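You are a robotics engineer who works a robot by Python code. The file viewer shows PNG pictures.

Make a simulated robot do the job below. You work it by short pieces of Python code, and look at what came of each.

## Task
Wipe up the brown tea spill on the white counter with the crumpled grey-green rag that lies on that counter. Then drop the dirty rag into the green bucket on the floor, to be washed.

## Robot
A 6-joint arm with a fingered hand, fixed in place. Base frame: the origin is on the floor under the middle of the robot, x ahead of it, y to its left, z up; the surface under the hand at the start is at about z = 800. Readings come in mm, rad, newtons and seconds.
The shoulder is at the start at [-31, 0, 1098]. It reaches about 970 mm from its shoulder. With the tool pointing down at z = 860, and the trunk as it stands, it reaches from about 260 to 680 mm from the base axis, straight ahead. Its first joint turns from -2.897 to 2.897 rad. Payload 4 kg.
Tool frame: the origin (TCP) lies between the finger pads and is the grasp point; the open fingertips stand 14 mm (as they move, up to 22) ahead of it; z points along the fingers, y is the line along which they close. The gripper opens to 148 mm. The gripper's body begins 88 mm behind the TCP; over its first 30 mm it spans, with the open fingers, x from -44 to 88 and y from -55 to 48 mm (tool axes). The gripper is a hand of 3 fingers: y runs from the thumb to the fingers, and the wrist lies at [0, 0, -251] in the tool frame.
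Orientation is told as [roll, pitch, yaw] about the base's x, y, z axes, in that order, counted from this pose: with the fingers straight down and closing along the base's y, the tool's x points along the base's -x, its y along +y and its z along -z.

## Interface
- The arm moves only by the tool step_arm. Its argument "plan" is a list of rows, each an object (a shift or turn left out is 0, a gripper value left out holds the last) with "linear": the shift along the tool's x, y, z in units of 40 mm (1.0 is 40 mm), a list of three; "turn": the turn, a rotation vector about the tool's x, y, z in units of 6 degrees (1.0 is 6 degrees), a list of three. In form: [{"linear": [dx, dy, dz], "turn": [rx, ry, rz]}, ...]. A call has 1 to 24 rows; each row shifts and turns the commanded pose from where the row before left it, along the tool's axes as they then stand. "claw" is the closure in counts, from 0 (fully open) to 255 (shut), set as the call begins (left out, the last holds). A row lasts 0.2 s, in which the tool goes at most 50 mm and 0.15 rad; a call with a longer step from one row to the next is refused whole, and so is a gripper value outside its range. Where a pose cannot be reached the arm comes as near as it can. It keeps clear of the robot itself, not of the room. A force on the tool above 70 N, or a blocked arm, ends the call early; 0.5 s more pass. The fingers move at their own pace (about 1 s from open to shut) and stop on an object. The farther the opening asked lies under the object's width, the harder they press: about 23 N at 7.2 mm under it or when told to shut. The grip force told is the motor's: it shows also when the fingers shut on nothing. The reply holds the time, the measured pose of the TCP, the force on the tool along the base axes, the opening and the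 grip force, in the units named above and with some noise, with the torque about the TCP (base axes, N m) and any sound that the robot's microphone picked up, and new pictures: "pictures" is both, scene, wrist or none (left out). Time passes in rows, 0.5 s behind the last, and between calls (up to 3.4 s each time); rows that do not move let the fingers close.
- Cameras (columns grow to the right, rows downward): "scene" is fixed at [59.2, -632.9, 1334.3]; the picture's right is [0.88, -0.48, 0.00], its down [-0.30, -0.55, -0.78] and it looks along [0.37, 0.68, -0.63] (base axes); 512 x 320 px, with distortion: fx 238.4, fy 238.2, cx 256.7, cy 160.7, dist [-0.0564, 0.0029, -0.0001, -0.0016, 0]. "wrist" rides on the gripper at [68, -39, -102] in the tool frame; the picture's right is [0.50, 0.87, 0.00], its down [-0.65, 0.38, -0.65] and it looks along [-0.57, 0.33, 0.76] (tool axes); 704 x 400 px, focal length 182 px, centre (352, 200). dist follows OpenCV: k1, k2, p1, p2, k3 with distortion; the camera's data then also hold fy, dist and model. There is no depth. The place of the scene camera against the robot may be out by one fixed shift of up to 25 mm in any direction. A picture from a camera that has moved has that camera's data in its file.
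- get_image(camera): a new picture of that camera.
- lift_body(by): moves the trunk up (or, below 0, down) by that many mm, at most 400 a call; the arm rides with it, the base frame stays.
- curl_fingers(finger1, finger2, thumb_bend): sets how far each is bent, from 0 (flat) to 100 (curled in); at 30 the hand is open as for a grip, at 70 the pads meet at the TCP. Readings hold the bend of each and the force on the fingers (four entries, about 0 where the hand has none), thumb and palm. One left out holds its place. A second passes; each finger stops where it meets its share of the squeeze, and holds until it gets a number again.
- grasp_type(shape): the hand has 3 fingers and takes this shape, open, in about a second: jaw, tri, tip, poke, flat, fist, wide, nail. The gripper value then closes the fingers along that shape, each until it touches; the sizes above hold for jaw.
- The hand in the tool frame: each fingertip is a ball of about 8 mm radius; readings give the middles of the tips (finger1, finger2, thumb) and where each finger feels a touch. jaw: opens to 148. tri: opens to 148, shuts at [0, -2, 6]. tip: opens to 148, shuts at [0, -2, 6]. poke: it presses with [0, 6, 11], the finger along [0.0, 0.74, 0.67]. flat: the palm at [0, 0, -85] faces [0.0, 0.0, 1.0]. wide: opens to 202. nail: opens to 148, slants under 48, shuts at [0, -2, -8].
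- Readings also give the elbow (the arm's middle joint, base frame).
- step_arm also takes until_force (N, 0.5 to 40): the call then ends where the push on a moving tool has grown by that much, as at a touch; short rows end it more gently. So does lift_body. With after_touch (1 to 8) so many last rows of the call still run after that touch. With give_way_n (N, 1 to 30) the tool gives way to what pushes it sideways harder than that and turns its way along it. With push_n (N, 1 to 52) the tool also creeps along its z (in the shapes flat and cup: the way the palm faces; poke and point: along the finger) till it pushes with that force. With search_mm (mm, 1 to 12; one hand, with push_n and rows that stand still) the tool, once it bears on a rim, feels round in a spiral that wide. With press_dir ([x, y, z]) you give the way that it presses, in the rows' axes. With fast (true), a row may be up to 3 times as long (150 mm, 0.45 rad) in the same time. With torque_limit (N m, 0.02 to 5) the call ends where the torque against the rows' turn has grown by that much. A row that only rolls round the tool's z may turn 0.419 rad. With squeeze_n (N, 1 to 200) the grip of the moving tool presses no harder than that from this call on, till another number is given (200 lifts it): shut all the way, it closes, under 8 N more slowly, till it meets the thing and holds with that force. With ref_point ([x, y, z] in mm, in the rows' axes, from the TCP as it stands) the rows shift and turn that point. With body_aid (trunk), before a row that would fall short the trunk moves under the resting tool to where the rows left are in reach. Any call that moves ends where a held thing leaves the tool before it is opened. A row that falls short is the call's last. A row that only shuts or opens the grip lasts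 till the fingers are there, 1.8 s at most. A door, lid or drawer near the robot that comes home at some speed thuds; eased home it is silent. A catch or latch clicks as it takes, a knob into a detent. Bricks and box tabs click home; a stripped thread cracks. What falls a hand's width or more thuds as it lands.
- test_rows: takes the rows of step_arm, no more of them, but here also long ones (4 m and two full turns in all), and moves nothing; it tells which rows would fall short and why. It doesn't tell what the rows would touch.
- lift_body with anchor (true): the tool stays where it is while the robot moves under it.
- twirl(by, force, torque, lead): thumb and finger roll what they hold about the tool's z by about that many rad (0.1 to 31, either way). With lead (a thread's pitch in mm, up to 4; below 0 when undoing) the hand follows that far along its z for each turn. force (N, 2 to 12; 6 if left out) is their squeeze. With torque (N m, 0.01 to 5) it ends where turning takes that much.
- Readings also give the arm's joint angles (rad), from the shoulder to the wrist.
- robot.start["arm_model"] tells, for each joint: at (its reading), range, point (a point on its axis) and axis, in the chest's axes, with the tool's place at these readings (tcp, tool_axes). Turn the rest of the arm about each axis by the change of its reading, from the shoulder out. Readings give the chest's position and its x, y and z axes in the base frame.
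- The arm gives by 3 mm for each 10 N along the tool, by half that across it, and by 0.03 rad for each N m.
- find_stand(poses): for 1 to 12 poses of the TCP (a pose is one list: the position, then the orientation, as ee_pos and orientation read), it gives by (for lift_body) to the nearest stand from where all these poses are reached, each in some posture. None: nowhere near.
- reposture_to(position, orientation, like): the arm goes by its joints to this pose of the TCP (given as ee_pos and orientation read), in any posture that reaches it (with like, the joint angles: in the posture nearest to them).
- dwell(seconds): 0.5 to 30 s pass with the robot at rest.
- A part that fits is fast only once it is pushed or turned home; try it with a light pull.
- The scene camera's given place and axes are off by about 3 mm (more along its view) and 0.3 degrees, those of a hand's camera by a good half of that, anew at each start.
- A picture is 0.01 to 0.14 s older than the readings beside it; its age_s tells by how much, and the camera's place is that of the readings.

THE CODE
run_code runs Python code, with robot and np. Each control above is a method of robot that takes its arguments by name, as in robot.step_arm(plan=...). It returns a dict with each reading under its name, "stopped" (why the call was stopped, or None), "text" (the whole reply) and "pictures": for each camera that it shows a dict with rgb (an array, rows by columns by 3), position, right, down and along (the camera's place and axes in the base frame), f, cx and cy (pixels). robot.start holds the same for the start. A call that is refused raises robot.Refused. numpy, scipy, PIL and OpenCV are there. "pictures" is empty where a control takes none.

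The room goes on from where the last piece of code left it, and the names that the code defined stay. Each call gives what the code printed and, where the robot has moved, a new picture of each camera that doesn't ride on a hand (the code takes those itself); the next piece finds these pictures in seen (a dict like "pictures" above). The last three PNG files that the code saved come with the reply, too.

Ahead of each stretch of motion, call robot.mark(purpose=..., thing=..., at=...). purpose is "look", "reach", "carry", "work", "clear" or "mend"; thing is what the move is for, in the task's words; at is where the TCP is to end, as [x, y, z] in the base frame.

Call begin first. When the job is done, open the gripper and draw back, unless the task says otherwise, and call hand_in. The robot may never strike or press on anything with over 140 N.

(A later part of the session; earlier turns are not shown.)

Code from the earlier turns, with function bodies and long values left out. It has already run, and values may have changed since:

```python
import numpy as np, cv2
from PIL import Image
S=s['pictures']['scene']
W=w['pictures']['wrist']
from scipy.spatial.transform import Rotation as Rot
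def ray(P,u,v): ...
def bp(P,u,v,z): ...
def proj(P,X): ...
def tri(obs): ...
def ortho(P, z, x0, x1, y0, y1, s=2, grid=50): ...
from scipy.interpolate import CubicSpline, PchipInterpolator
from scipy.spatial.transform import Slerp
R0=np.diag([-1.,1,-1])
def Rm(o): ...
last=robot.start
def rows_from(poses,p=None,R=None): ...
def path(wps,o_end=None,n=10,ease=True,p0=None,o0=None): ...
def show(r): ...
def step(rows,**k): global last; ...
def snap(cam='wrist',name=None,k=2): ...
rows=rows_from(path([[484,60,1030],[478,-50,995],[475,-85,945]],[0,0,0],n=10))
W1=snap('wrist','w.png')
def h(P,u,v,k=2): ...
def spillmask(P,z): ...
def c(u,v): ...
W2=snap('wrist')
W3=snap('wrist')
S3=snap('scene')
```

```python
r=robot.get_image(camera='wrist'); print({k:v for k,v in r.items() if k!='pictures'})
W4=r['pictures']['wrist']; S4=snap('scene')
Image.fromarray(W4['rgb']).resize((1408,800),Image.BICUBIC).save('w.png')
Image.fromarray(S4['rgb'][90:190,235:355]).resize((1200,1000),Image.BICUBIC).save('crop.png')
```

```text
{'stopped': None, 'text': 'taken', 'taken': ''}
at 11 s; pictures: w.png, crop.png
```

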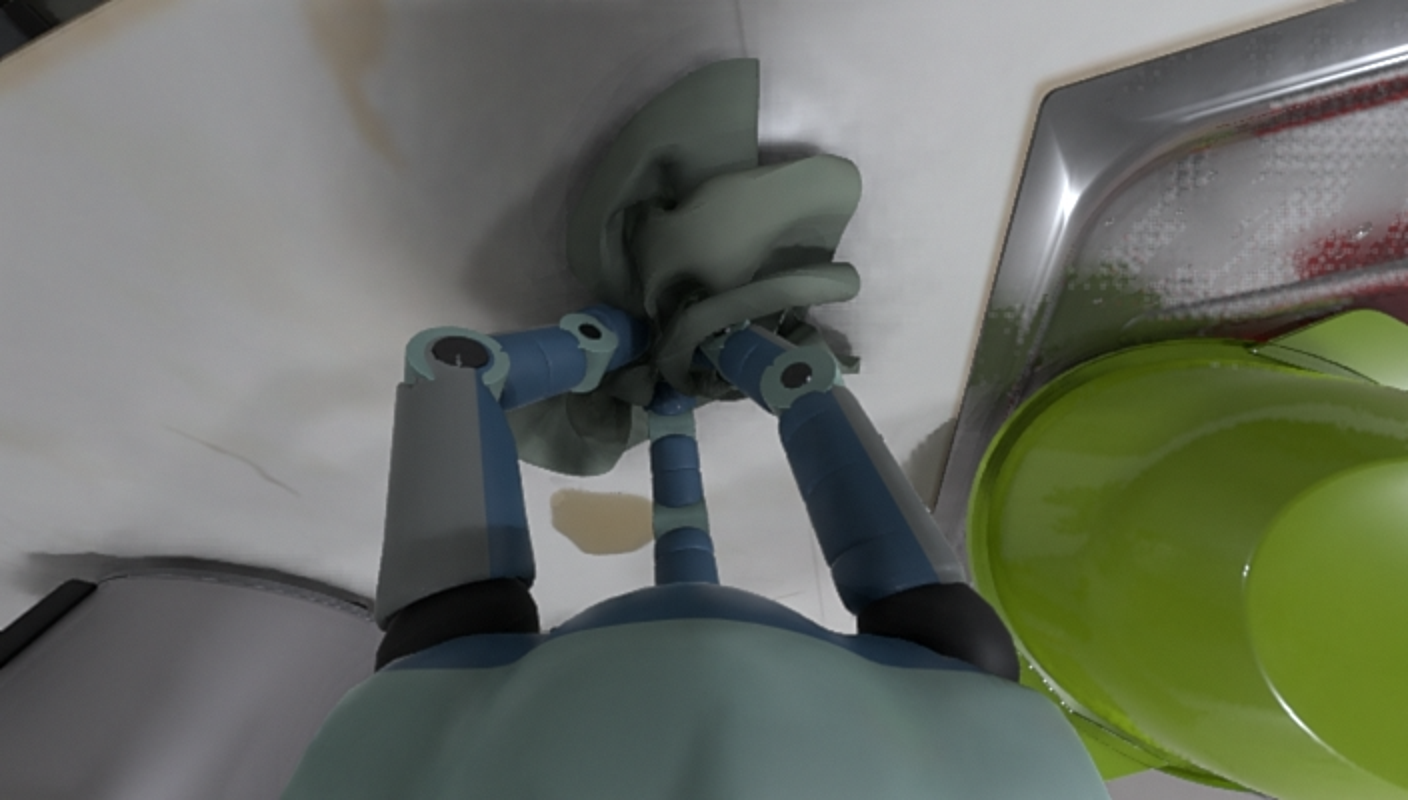

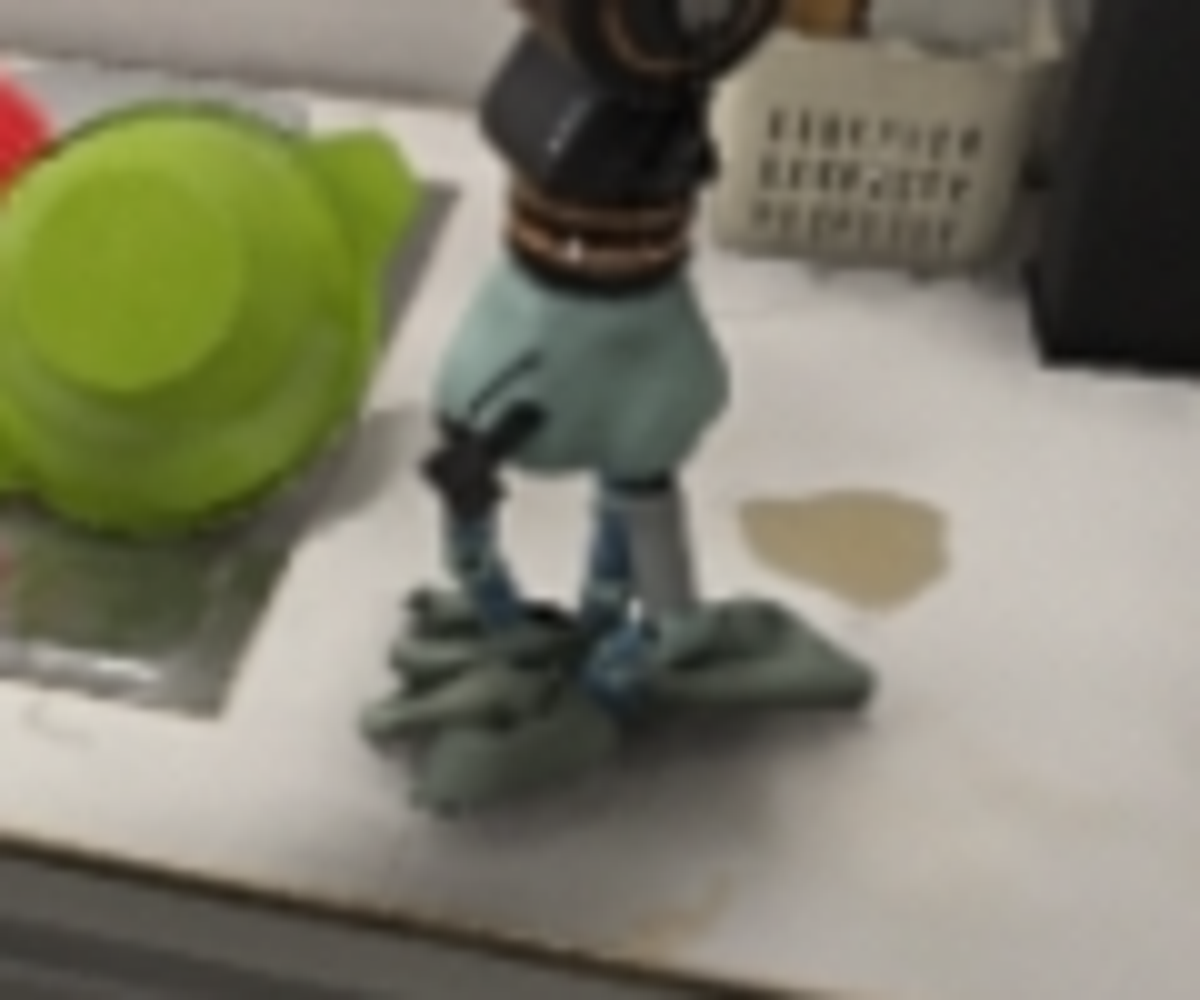

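```python
for pt in (-0.1,-0.15,-0.2,-0.25):
    print(pt,[robot.find_stand(poses=[[x,-100,815,0,pt,0]])['text'] for x in (670,690,705,720)])
rows=rows_from(path([[492,-84,860],[540,-78,895],[590,-70,895]],[0,-0.2,0],n=8))
print(robot.test_rows(plan=rows)['text'])
robot.mark(purpose='carry',thing='grey-green rag to the tea spill',at=[590,-70,895])
step(rows)
def views():
    global Wc,Sc
    Wc=snap('wrist','w.png'); Sc=snap('scene')
    Image.fromarray(Sc['rgb'][85:195,245:385]).resize((1260,990),Image.BICUBIC).save('crop.png')
views()
```

```text
-0.1 ['by: 0.0', 'by: None', 'by: None', 'by: None']
-0.15 ['by: 0.0', 'by: None', 'by: None', 'by: None']
-0.2 ['by: 0.0', 'by: 0.0', 'by: None', 'by: None']
-0.25 ['by: 0.0', 'by: 0.0', 'by: 0.0', 'by: None']
every row is in reach
fingertips at the last pose, as now bent (base frame): [[584.0, -81.0, 889.0], [598.0, -82.0, 892.0], [590.0, -100.0, 893.0]]
time_s: 13.4
ee_pos: [588.8, -71.4, 895.2]
orientation: [-0.002, -0.205, 0.002]
ft_force: [-0.8, -0.4, 0.1]
ft_torque: [0.02, 0.0, -0.01]
grip_width: 20.3
finger_force: 22.9
shape: jaw
bend: [72.0, 72.0, 56.0]
finger forces: [0.1, 0.0, 0.0, 0.0, 0.0, 0.0]
fingertips: [[7.0, -9.5, 5.2], [-7.8, -10.1, 5.4], [0.2, -28.3, 2.9]]
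joint angles: [0.127, 0.62, 0.0, 1.517, 0.07, 0.651, -1.747]
elbow: [255.4, -31.5, 1340.9]
joints allow a turn about the tool's z of: [4.712, -1.222]
trunk travel left (down, up): [-250.0, 67.0]
chest position: [-60.5, 0.9, 1104.4]
chest axes: [[0.988, 0.0, -0.1543], [0.0, 1.0, 0.0001], [0.1543, -0.0001, 0.988]]
at 14 s; pictures: scene, w.png, crop.png
```

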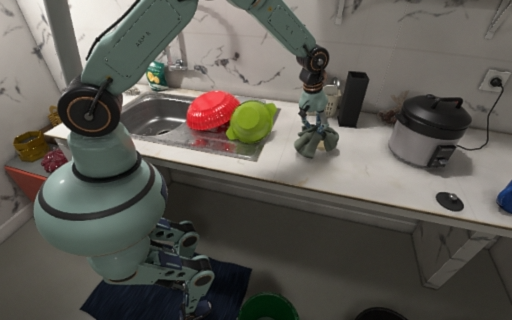

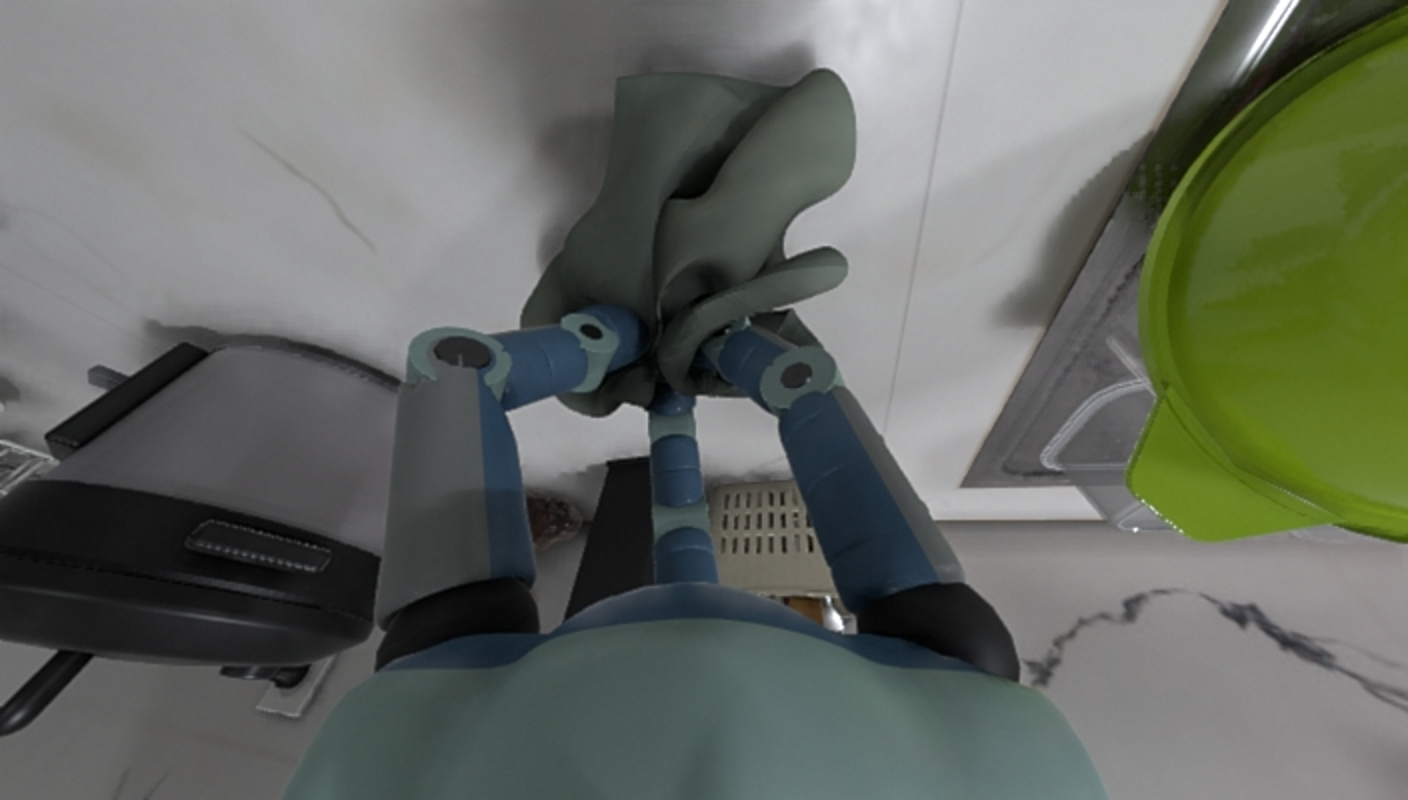

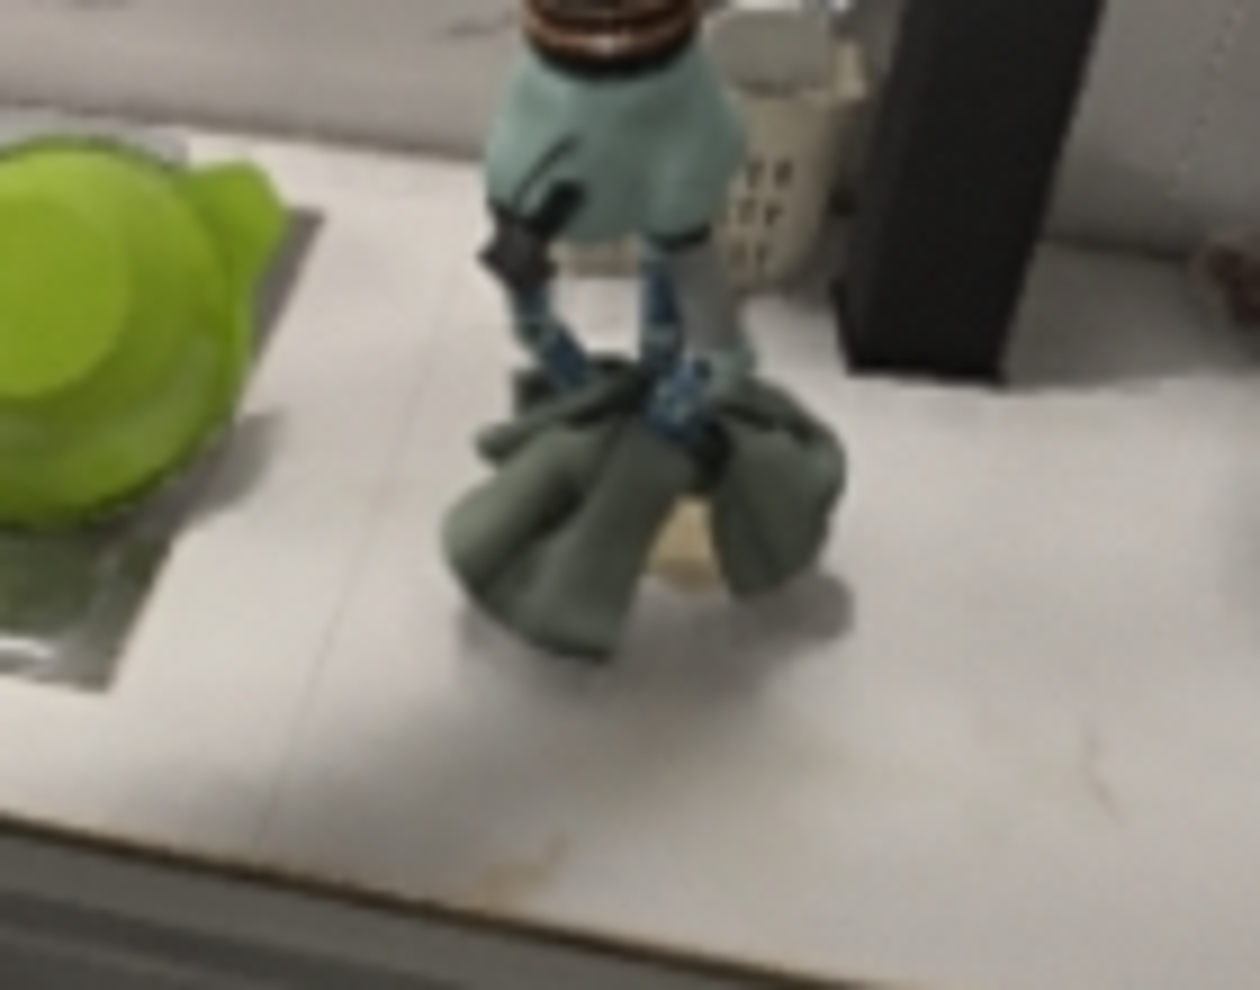

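```python
robot.mark(purpose='work',thing='wipe the tea spill with the rag',at=[660,-52,818])
step(rows_from(path([[625,-60,862],[655,-52,838]],[0,-0.25,0],n=6)))
step(rows_from(path([[660,-52,812]],[0,-0.25,0],n=6,ease=False)),until_force=4)
views()
```

```text
time_s: 15.7
ee_pos: [655.5, -50.2, 838.1]
orientation: [0.004, -0.244, 0.0]
ft_force: [0.3, 0.5, 0.9]
ft_torque: [0.01, 0.03, -0.01]
grip_width: 20.3
finger_force: 22.7
shape: jaw
bend: [72.0, 72.0, 56.0]
finger forces: [0.0, 0.0, 0.0, 0.0, 0.1, 0.0]
fingertips: [[7.0, -9.5, 5.2], [-7.8, -10.1, 5.4], [0.2, -28.3, 2.9]]
joint angles: [0.082, 0.841, 0.0, 1.255, 0.058, 0.649, -1.693]
elbow: [304.3, -24.0, 1266.6]
joints allow a turn about the tool's z of: [4.712, -1.222]
trunk travel left (down, up): [-250.0, 67.0]
chest position: [-60.5, 1.0, 1104.4]
chest axes: [[0.988, 0.0, -0.1543], [0.0, 1.0, 0.0], [0.1543, 0.0, 0.988]]
time_s: 17.5
ee_pos: [658.5, -52.4, 822.5]
orientation: [-0.002, -0.25, 0.001]
ft_force: [-0.5, -0.5, 1.2]
ft_torque: [-0.04, 0.02, 0.01]
grip_width: 20.3
finger_force: 23.3
shape: jaw
bend: [72.0, 72.0, 56.0]
finger forces: [0.1, 0.0, 0.1, 0.0, 0.0, 0.0]
fingertips: [[7.0, -9.5, 5.2], [-7.8, -10.1, 5.4], [0.2, -28.3, 2.9]]
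joint angles: [0.084, 0.876, 0.0, 1.239, 0.052, 0.623, -1.689]
elbow: [306.3, -28.6, 1260.1]
joints allow a turn about the tool's z of: [4.712, -1.222]
trunk travel left (down, up): [-250.0, 67.0]
chest position: [-60.9, 1.0, 1104.3]
chest axes: [[0.9881, 0.0, -0.1539], [0.0, 1.0, 0.0], [0.1539, 0.0, 0.9881]]
stopped in row 6: the force on the tool changed by as much as was asked; the commanded pose now lies on the row's line, as far along as the tool got
at 18 s; pictures: scene, w.png, crop.png
```

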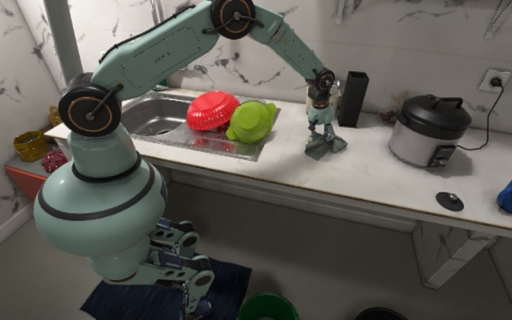

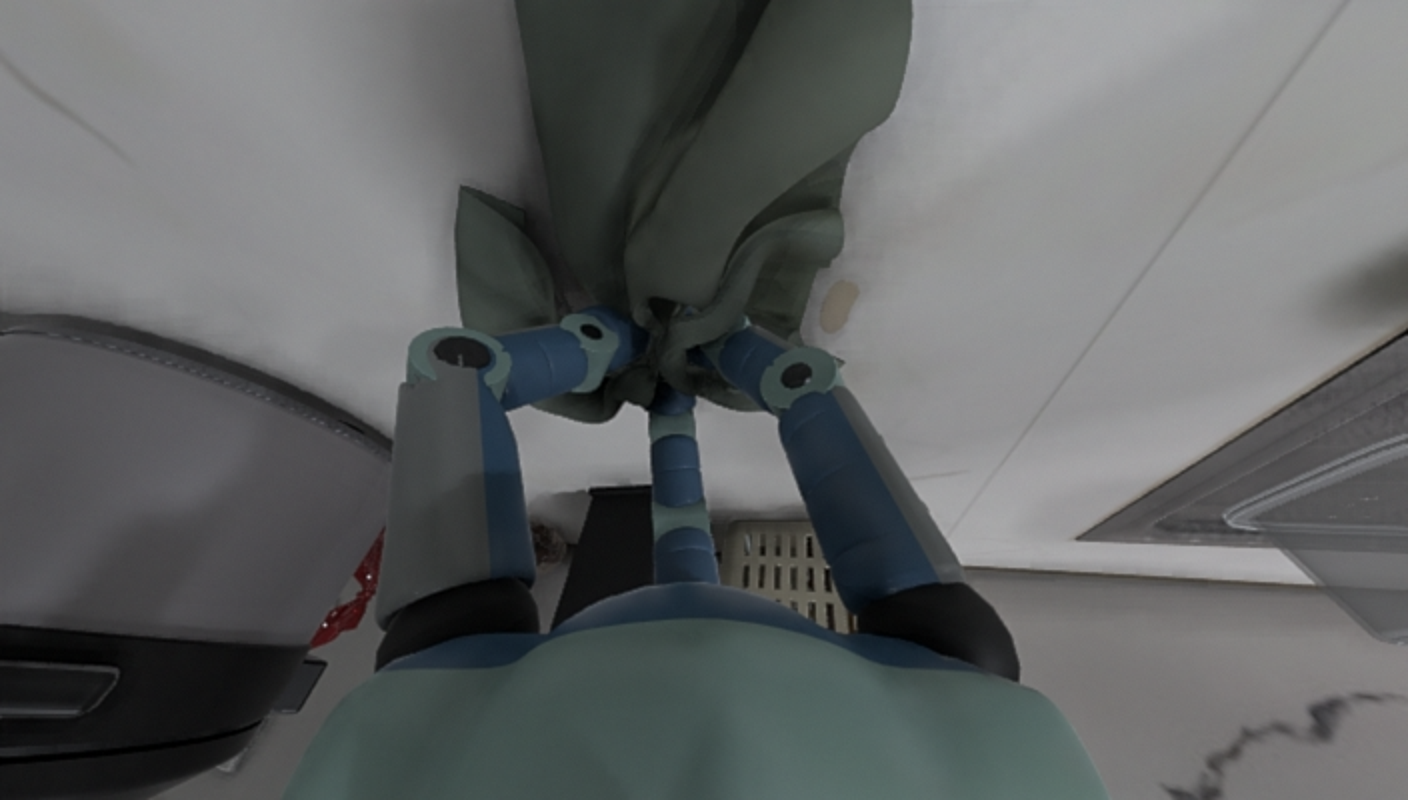

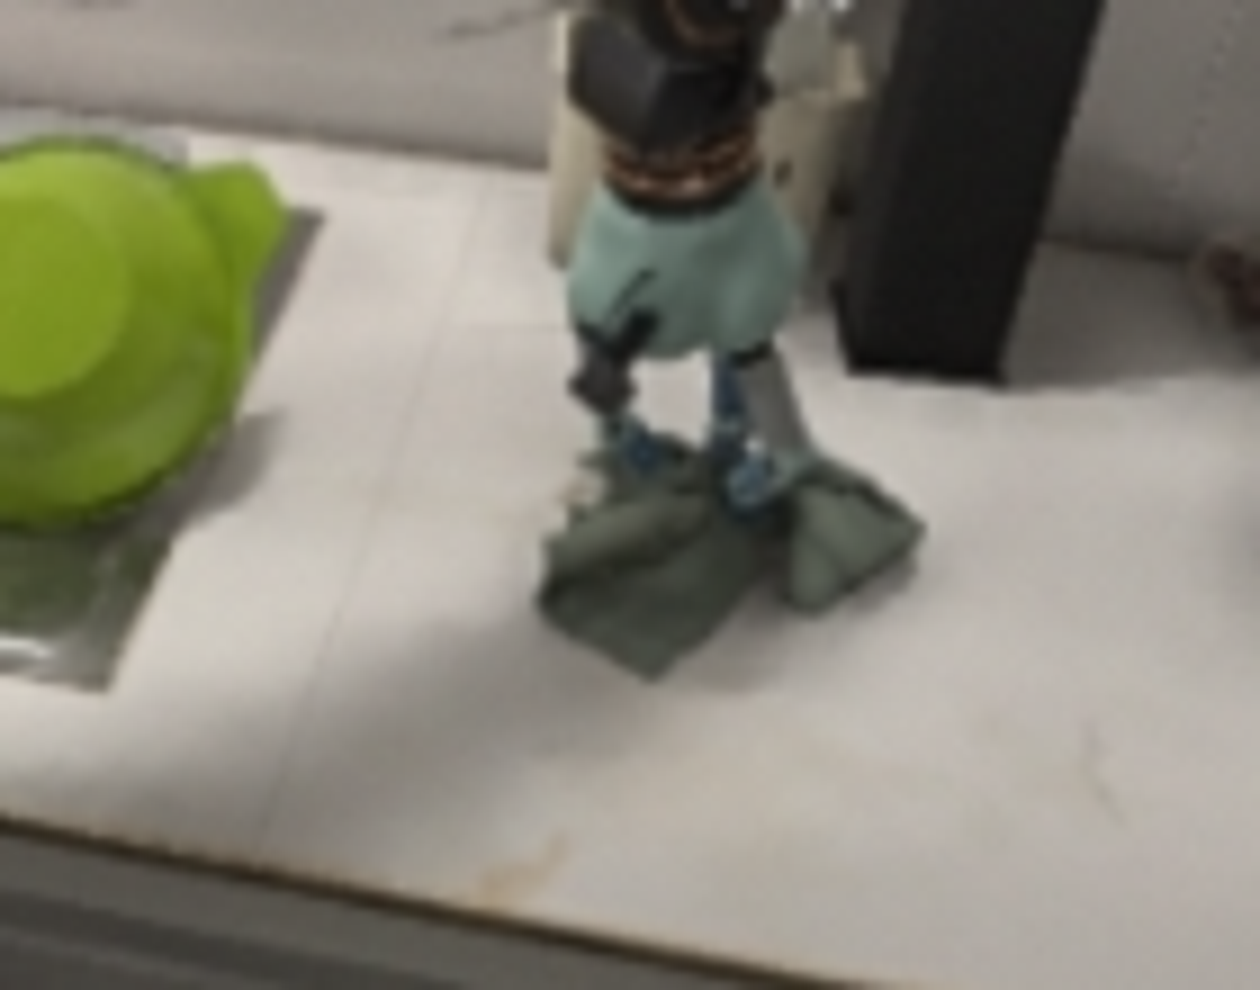

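```python
o=[0,-0.25,0]; Rw=Rm(o); p0=np.array(last['ee_pos']); z=p0[2]
cx_,cy_=640,-50
pts=[[673,-46,z]]
th=np.radians(28)
while len(pts)<24:
    k=len(pts); r=44 if k<13 else 44-(k-12)*2.3
    pts.append([cx_+r*np.cos(th),cy_+r*np.sin(th),z]); th+=min(20/r,0.7)
print(np.round(pts)[:,:2].tolist())
rows=rows_from([(p,Rw) for p in pts],p=p0,R=Rw)
print(robot.test_rows(plan=rows)['text'])
robot.mark(purpose='work',thing='wipe the tea spill with the rag',at=[float(v) for v in pts[-1]])
step(rows,push_n=4,press_dir=(Rw.T@np.array([0,0,-1.])).tolist())
views()
```

```text
[[673.0, -46.0], [679.0, -29.0], [666.0, -14.0], [648.0, -7.0], [628.0, -8.0], [610.0, -17.0], [599.0, -34.0], [596.0, -53.0], [602.0, -72.0], [616.0, -87.0], [634.0, -94.0], [654.0, -92.0], [671.0, -81.0], [679.0, -64.0], [679.0, -45.0], [670.0, -28.0], [653.0, -18.0], [634.0, -18.0], [618.0, -29.0], [612.0, -47.0], [619.0, -64.0], [634.0, -72.0], [649.0, -69.0], [657.0, -58.0]]
every row is in reach
fingertips at the last pose, as now bent (base frame): [[651.0, -68.0, 816.0], [666.0, -68.0, 820.0], [657.0, -87.0, 820.0]]
time_s: 22.8
ee_pos: [657.0, -59.4, 819.8]
orientation: [-0.002, -0.257, -0.002]
ft_force: [-0.2, -0.8, 3.4]
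ft_torque: [-0.05, 0.02, -0.02]
grip_width: 20.0
finger_force: 22.2
shape: jaw
bend: [72.0, 72.0, 56.0]
finger forces: [0.1, 0.0, 0.0, 0.0, 0.0, 0.0]
fingertips: [[7.0, -9.5, 5.2], [-7.8, -10.1, 5.4], [-0.2, -28.7, 3.4]]
joint angles: [0.094, 0.873, 0.0, 1.26, 0.061, 0.6, -1.707]
elbow: [307.1, -29.4, 1260.5]
joints allow a turn about the tool's z of: [4.712, -1.222]
trunk travel left (down, up): [-250.0, 67.0]
chest position: [-60.9, 0.9, 1104.3]
chest axes: [[0.9881, 0.0, -0.1538], [0.0, 1.0, 0.0001], [0.1538, -0.0001, 0.9881]]
at 23 s; pictures: scene, w.png, crop.png
```

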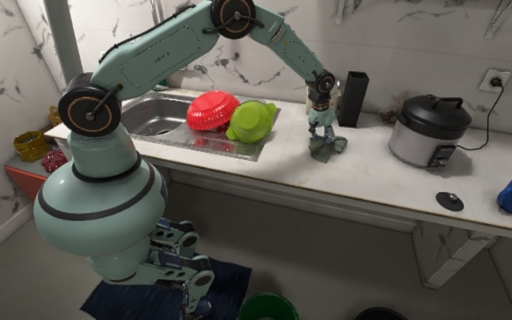

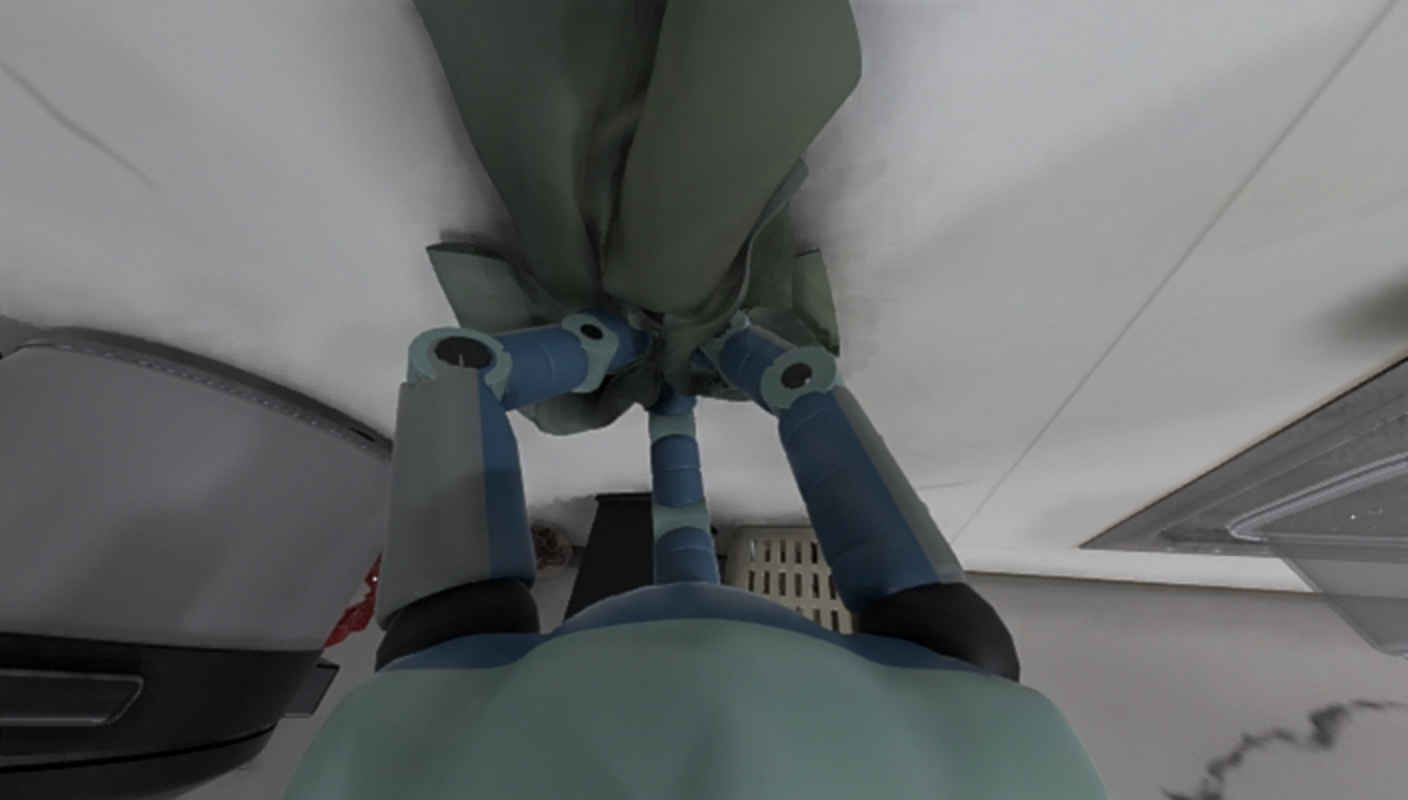

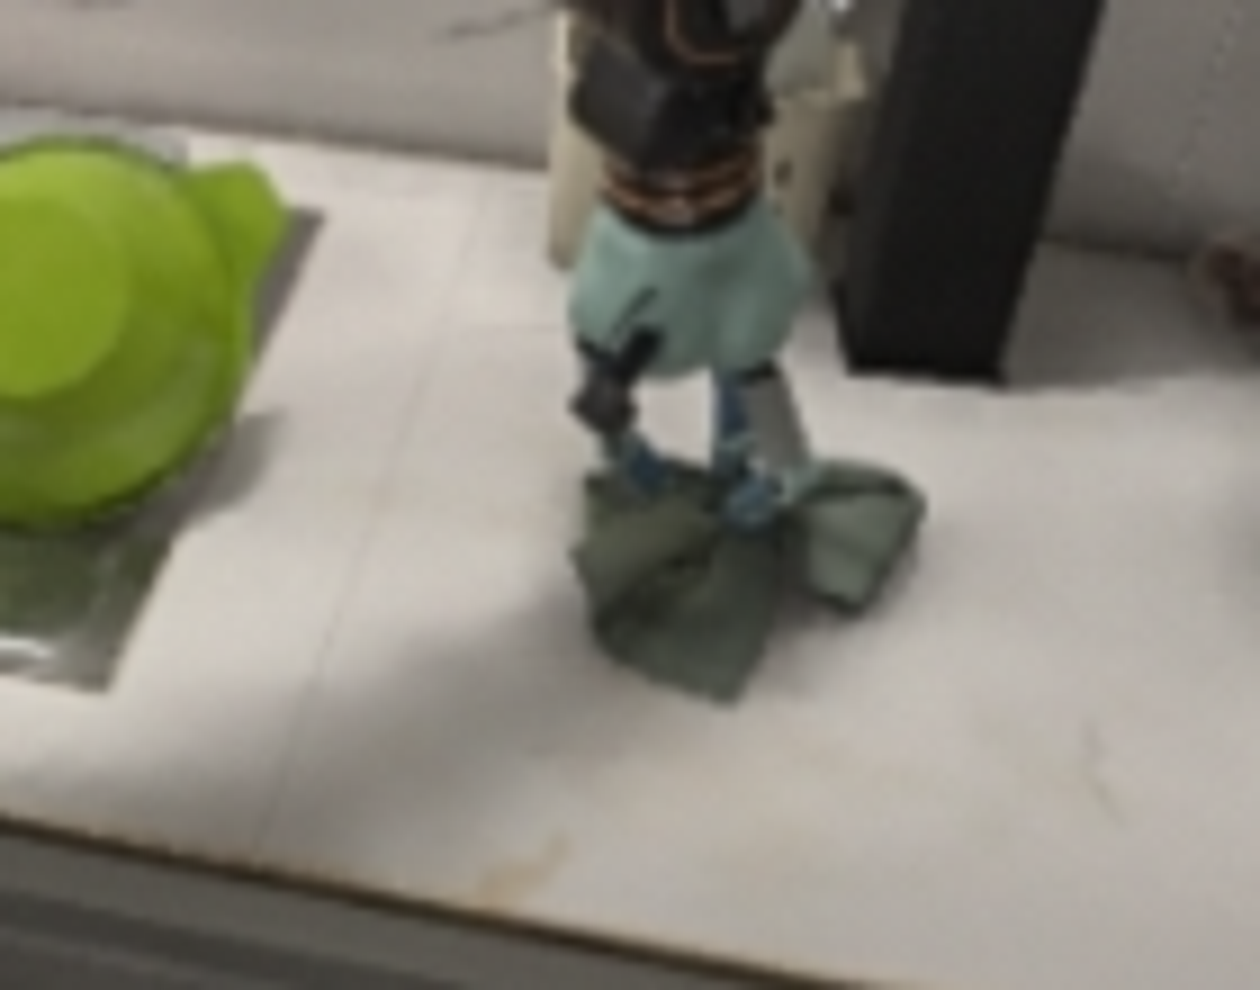

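```python
rows=rows_from(path([[652,-64,865],[620,-130,935],[535,-280,950]],[0,-0.05,-0.4],n=11))
print(robot.test_rows(plan=rows)['text'])
robot.mark(purpose='carry',thing='dirty rag to the green bucket',at=[535,-280,950])
step(rows)
views()
Image.fromarray(np.hstack([ortho(Wc,799,480,780,-220,80,2,grid=100),ortho(Sc,797,480,780,-220,80,2,grid=100)])).save('ow.png')
```

```text
every row is in reach
fingertips at the last pose, as now bent (base frame): [[525.0, -286.0, 943.0], [539.0, -292.0, 943.0], [524.0, -305.0, 945.0]]
time_s: 25.7
ee_pos: [534.7, -278.5, 950.3]
orientation: [-0.003, -0.046, -0.394]
ft_force: [0.7, -0.4, -0.7]
ft_torque: [0.01, 0.03, 0.01]
grip_width: 19.7
finger_force: 22.8
shape: jaw
bend: [72.0, 72.0, 56.0]
finger forces: [0.1, 0.0, 0.0, 0.0, 0.0, 0.0]
fingertips: [[7.0, -9.5, 5.2], [-6.7, -10.6, 4.4], [-0.2, -28.7, 3.4]]
joint angles: [0.473, 0.672, 0.0, 1.251, 0.08, 1.037, -1.681]
elbow: [241.3, -118.1, 1328.5]
joints allow a turn about the tool's z of: [4.538, -1.222]
trunk travel left (down, up): [-250.0, 67.0]
chest position: [-60.6, 1.0, 1104.4]
chest axes: [[0.988, 0.0, -0.1542], [0.0, 1.0, 0.0], [0.1542, 0.0, 0.988]]
at 26 s; pictures: scene, w.png, crop.png, ow.png
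```

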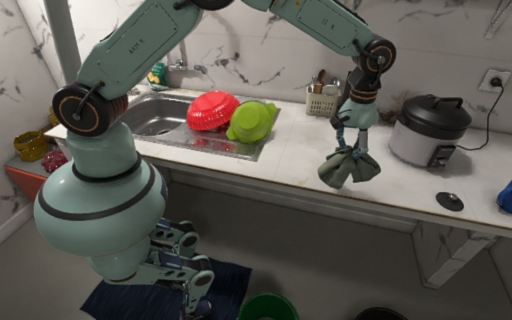

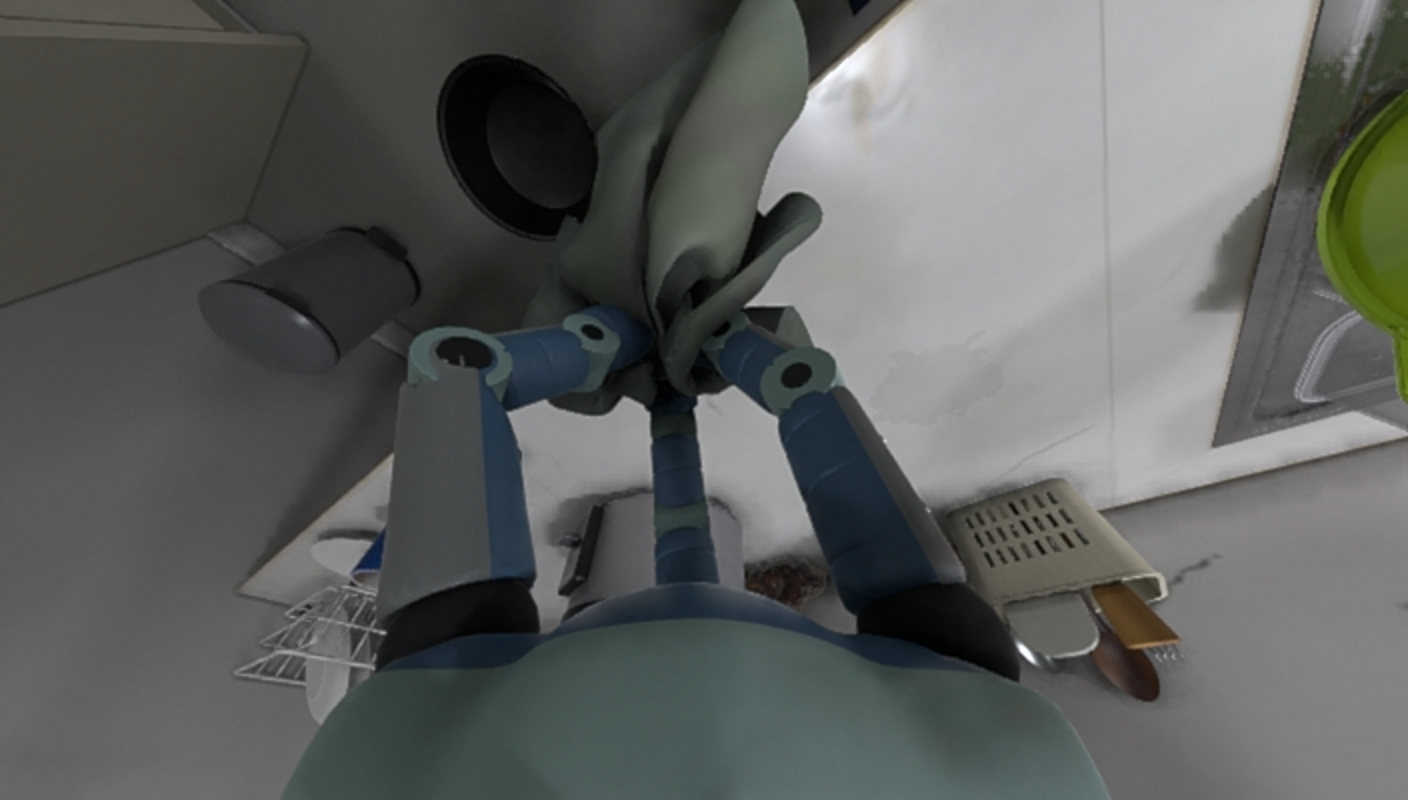

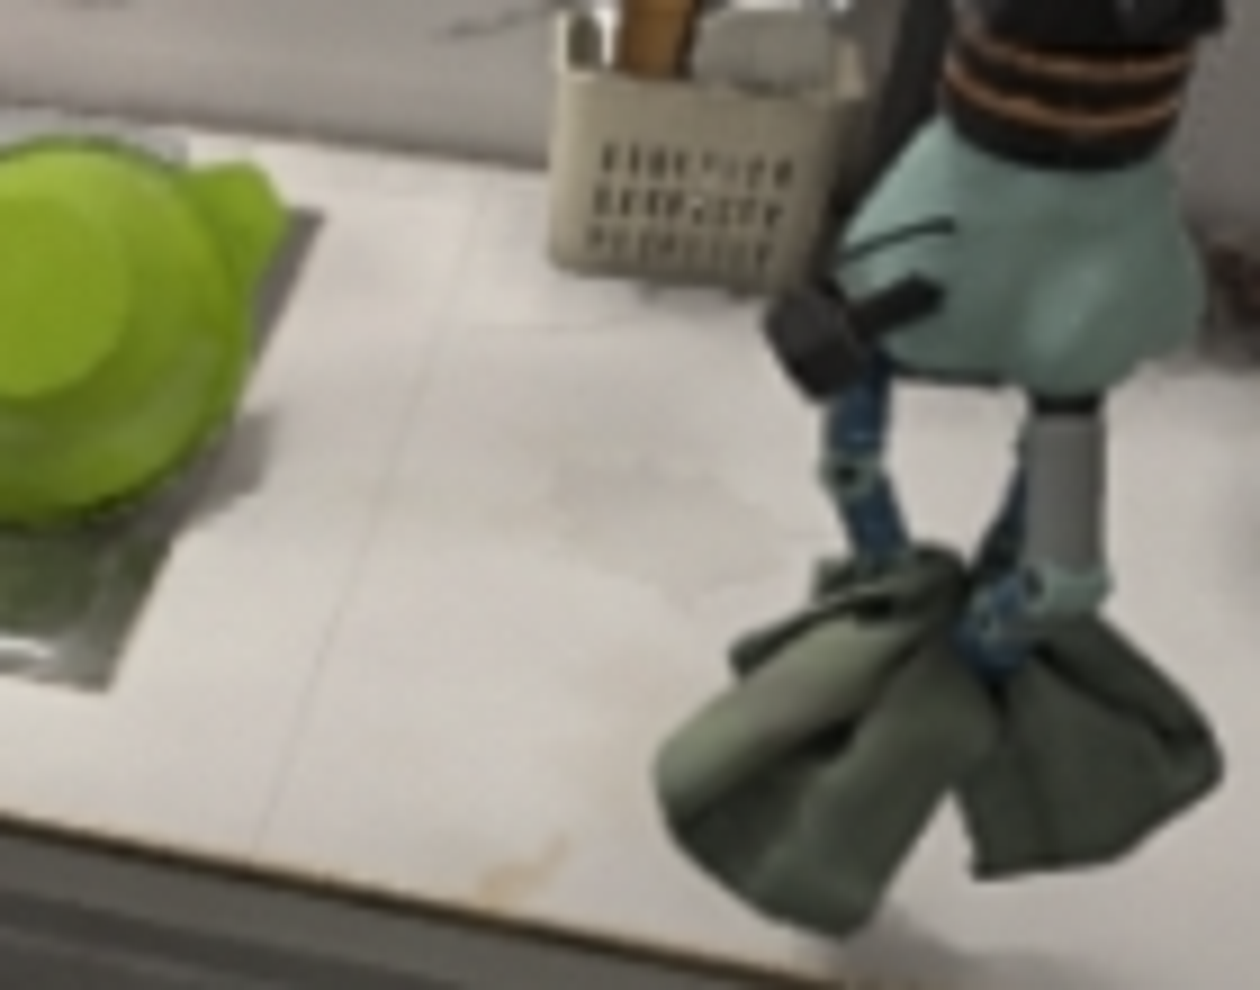

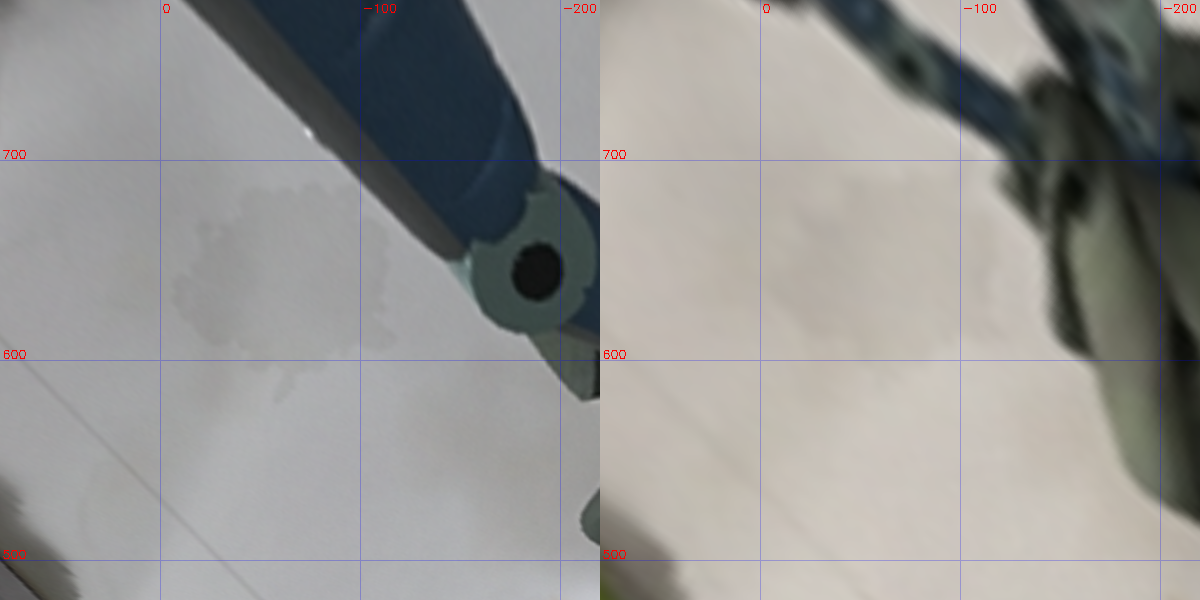

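```python
ws=[snap('wrist') for _ in range(4)]; ss=[snap('scene') for _ in range(4)]
Wa=dict(ws[0]); Wa['rgb']=np.mean([p['rgb'] for p in ws],0).astype(np.float32)
Sa=dict(ss[0]); Sa['rgb']=np.mean([p['rgb'] for p in ss],0).astype(np.float32)
a=ortho(Wa,799,520,760,-180,60,2.5,grid=0); b=ortho(Sa,797,520,760,-180,60,2.5,grid=0)
a0=ortho(W1,799,520,760,-180,60,2.5,grid=0).astype(float); b0=ortho(S,797,520,760,-180,60,2.5,grid=0).astype(float)
def enh(a): 
    m=np.median(a.reshape(-1,3),0); return np.clip((a-m)*7+140,0,255).astype(np.uint8)
Image.fromarray(np.vstack([np.hstack([enh(a),enh(b)]),np.hstack([enh(a0),enh(b0)])])).save('ow.png')
def col(P,x,y): 
    return ortho(P,799,x-6,x+6,y-6,y+6,1,grid=0).reshape(-1,3).mean(0).round(1)
for x,y in [(645,-65),(615,-65),(585,-80),(650,-100),(640,-128),(630,-25),(630,5)]: print(x,y,col(Wa,x,y),col(W1,x,y))
```

```text
645 -65 [159.6 160.2 160.4] [130.1 119.1  96.1]
615 -65 [162.6 163.1 163.6] [132.5 123.6 102.7]
585 -80 [171.1 172.  173.9] [111.2 115.6 113.7]
650 -100 [158.1 158.1 158.6] [133.7 127.4 113. ]
640 -128 [160.9 161.7 163.7] [160.9 161.8 163.9]
630 -25 [148.9 149.2 149.4] [141.2 138.7 134.1]
630 5 [153.7 154.  153. ] [151.4 151.7 151.1]
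at 26 s; pictures: ow.png
```

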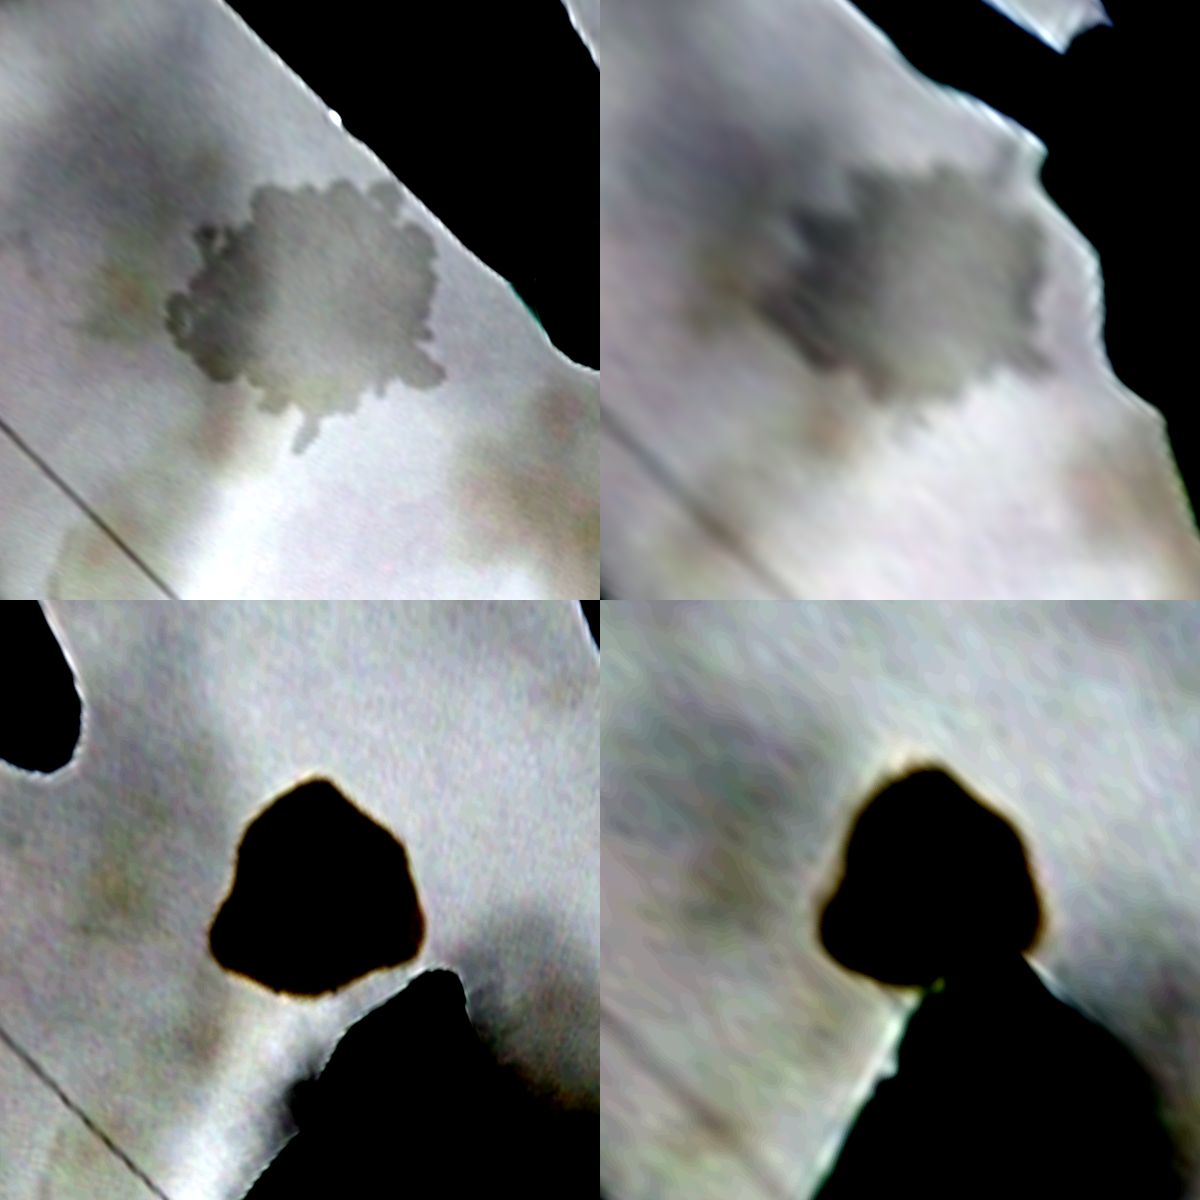

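```python
for zz in (520,480,450,430,410,390):
    print(zz,[robot.find_stand(poses=[[258,-370,zz,0,pt,-0.9]])['text'] for pt in (0,0.1,-0.1)])
for zz in (500,460,430,400):
    rows=rows_from(path([[400,-350,935],[285,-370,820],[258,-370,650],[258,-370,zz]],[0,0,-0.9],n=22))
    print(zz,robot.test_rows(plan=rows)['text'])
# rim fit from the averaged scene picture
g=Sa['rgb']; m=(g[...,1]-0.5*(g[...,0]+g[...,2])>10)
Image.fromarray(np.clip(g[280:320,225:315]*3,0,255).astype(np.uint8)).resize((1350,600),Image.BICUBIC).save('crop.png')
E=[]
for u in range(240,299):
    vs=np.nonzero(m[285:,u])[0]
    if len(vs) and vs[0]<33: E.append((u,285+vs[0]-0.5))
for z in (200,250,300):
    Q=np.array([bp(Sa,u,v,z)[:2] for u,v in E]); A=np.c_[2*Q,np.ones(len(Q))]; c_=np.linalg.lstsq(A,(Q**2).sum(1),rcond=None)[0]
    print(z,c_[:2].round(),np.sqrt(c_[2]+c_[0]**2+c_[1]**2).round())
```

```text
520 ['by: 0.0', 'by: -100.0', 'by: 0.0']
480 ['by: -100.0', 'by: -100.0', 'by: 0.0']
450 ['by: -100.0', 'by: -100.0', 'by: -100.0']
430 ['by: -100.0', 'by: -200.0', 'by: -100.0']
410 ['by: -100.0', 'by: -200.0', 'by: -100.0']
390 ['by: -200.0', 'by: -200.0', 'by: -100.0']
500 every row is in reach
fingertips at the last pose, as now bent (base frame): [[247.0, -368.0, 492.0], [255.0, -379.0, 492.0], [237.0, -385.0, 494.0]]
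460 every row is in reach
fingertips at the last pose, as now bent (base frame): [[247.0, -368.0, 452.0], [255.0, -379.0, 452.0], [237.0, -385.0, 454.0]]
430 every row is in reach
fingertips at the last pose, as now bent (base frame): [[247.0, -368.0, 422.0], [255.0, -379.0, 422.0], [237.0, -385.0, 424.0]]
400 every row is in reach
fingertips at the last pose, as now bent (base frame): [[247.0, -368.0, 392.0], [256.0, -379.0, 392.0], [237.0, -385.0, 394.0]]
200 [ 252. -375.] 137.0
250 [ 243. -386.] 131.0
300 [ 235. -397.] 125.0
at 26 s; pictures: scene, crop.png
```

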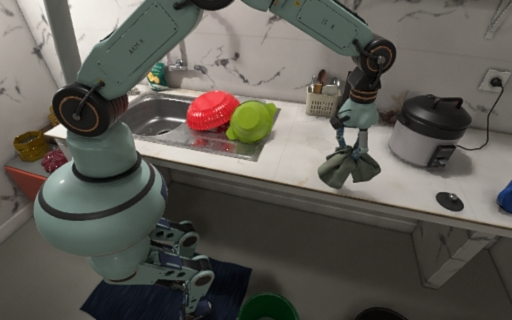

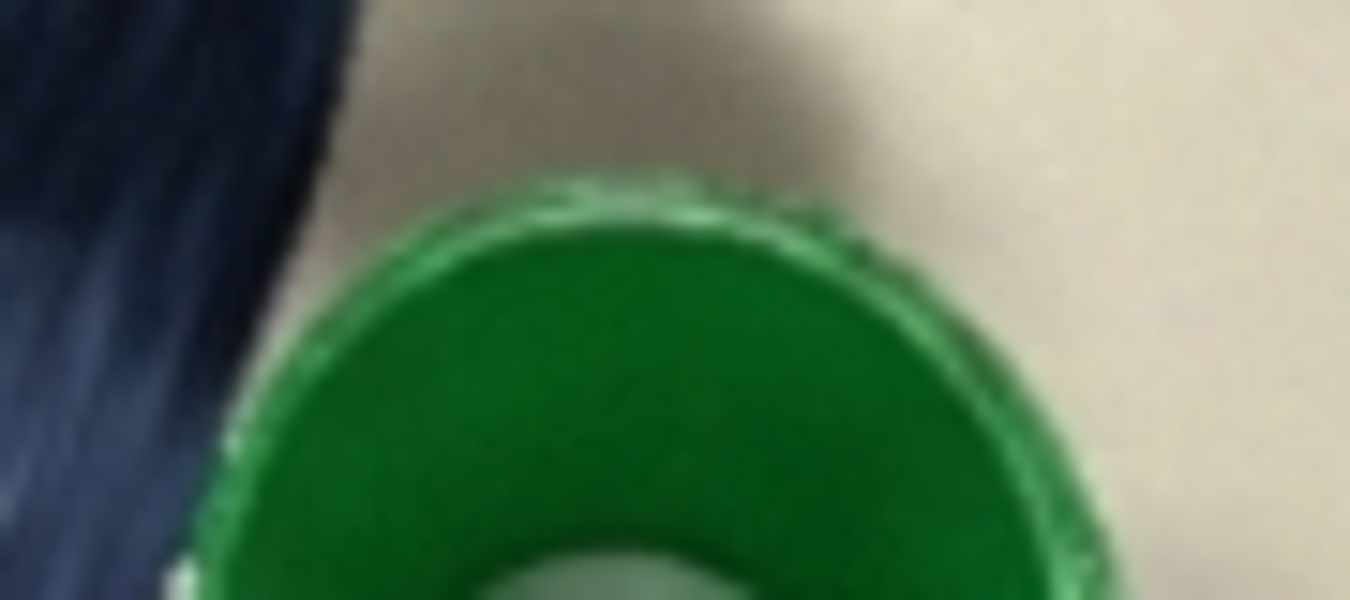

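```python
rows=rows_from(path([[400,-350,935],[285,-370,820],[258,-370,650],[258,-370,530]],[0,-0.05,-0.9],n=18))
print(robot.test_rows(plan=rows)['text'])
robot.mark(purpose='carry',thing='dirty rag to the green bucket',at=[258,-370,530])
step(rows)
Wb=snap('wrist'); Sb=snap('scene')
Image.fromarray((255*(Wb['rgb']/255.)**0.7).astype(np.uint8)).resize((1408,800),Image.BICUBIC).save('w.png')
Image.fromarray((255*(Sb['rgb'][170:320,170:370]/255.)**0.7).astype(np.uint8)).resize((1200,900),Image.BICUBIC).save('crop.png')
```

```text
every row is in reach
fingertips at the last pose, as now bent (base frame): [[247.0, -369.0, 521.0], [255.0, -380.0, 522.0], [237.0, -386.0, 524.0]]
time_s: 30.3
ee_pos: [258.4, -369.3, 526.7]
orientation: [0.004, -0.044, -0.905]
ft_force: [0.5, 0.4, -0.8]
ft_torque: [-0.02, 0.01, 0.01]
grip_width: 18.8
finger_force: 23.0
shape: jaw
bend: [72.0, 72.0, 56.0]
finger forces: [0.0, 0.0, 0.0, 0.0, 0.0, 0.0]
fingertips: [[7.1, -10.3, 5.8], [-6.9, -9.5, 6.3], [0.2, -26.7, 2.8]]
joint angles: [0.833, 1.326, 0.0, 1.585, 0.946, 0.141, -2.429]
elbow: [223.3, -273.7, 1114.3]
joints allow a turn about the tool's z of: [5.585, -0.524]
trunk travel left (down, up): [-250.0, 67.0]
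chest position: [-60.6, 0.9, 1104.4]
chest axes: [[0.988, 0.0, -0.1541], [0.0, 1.0, 0.0001], [0.1541, -0.0001, 0.988]]
at 31 s; pictures: scene, w.png, crop.png
```

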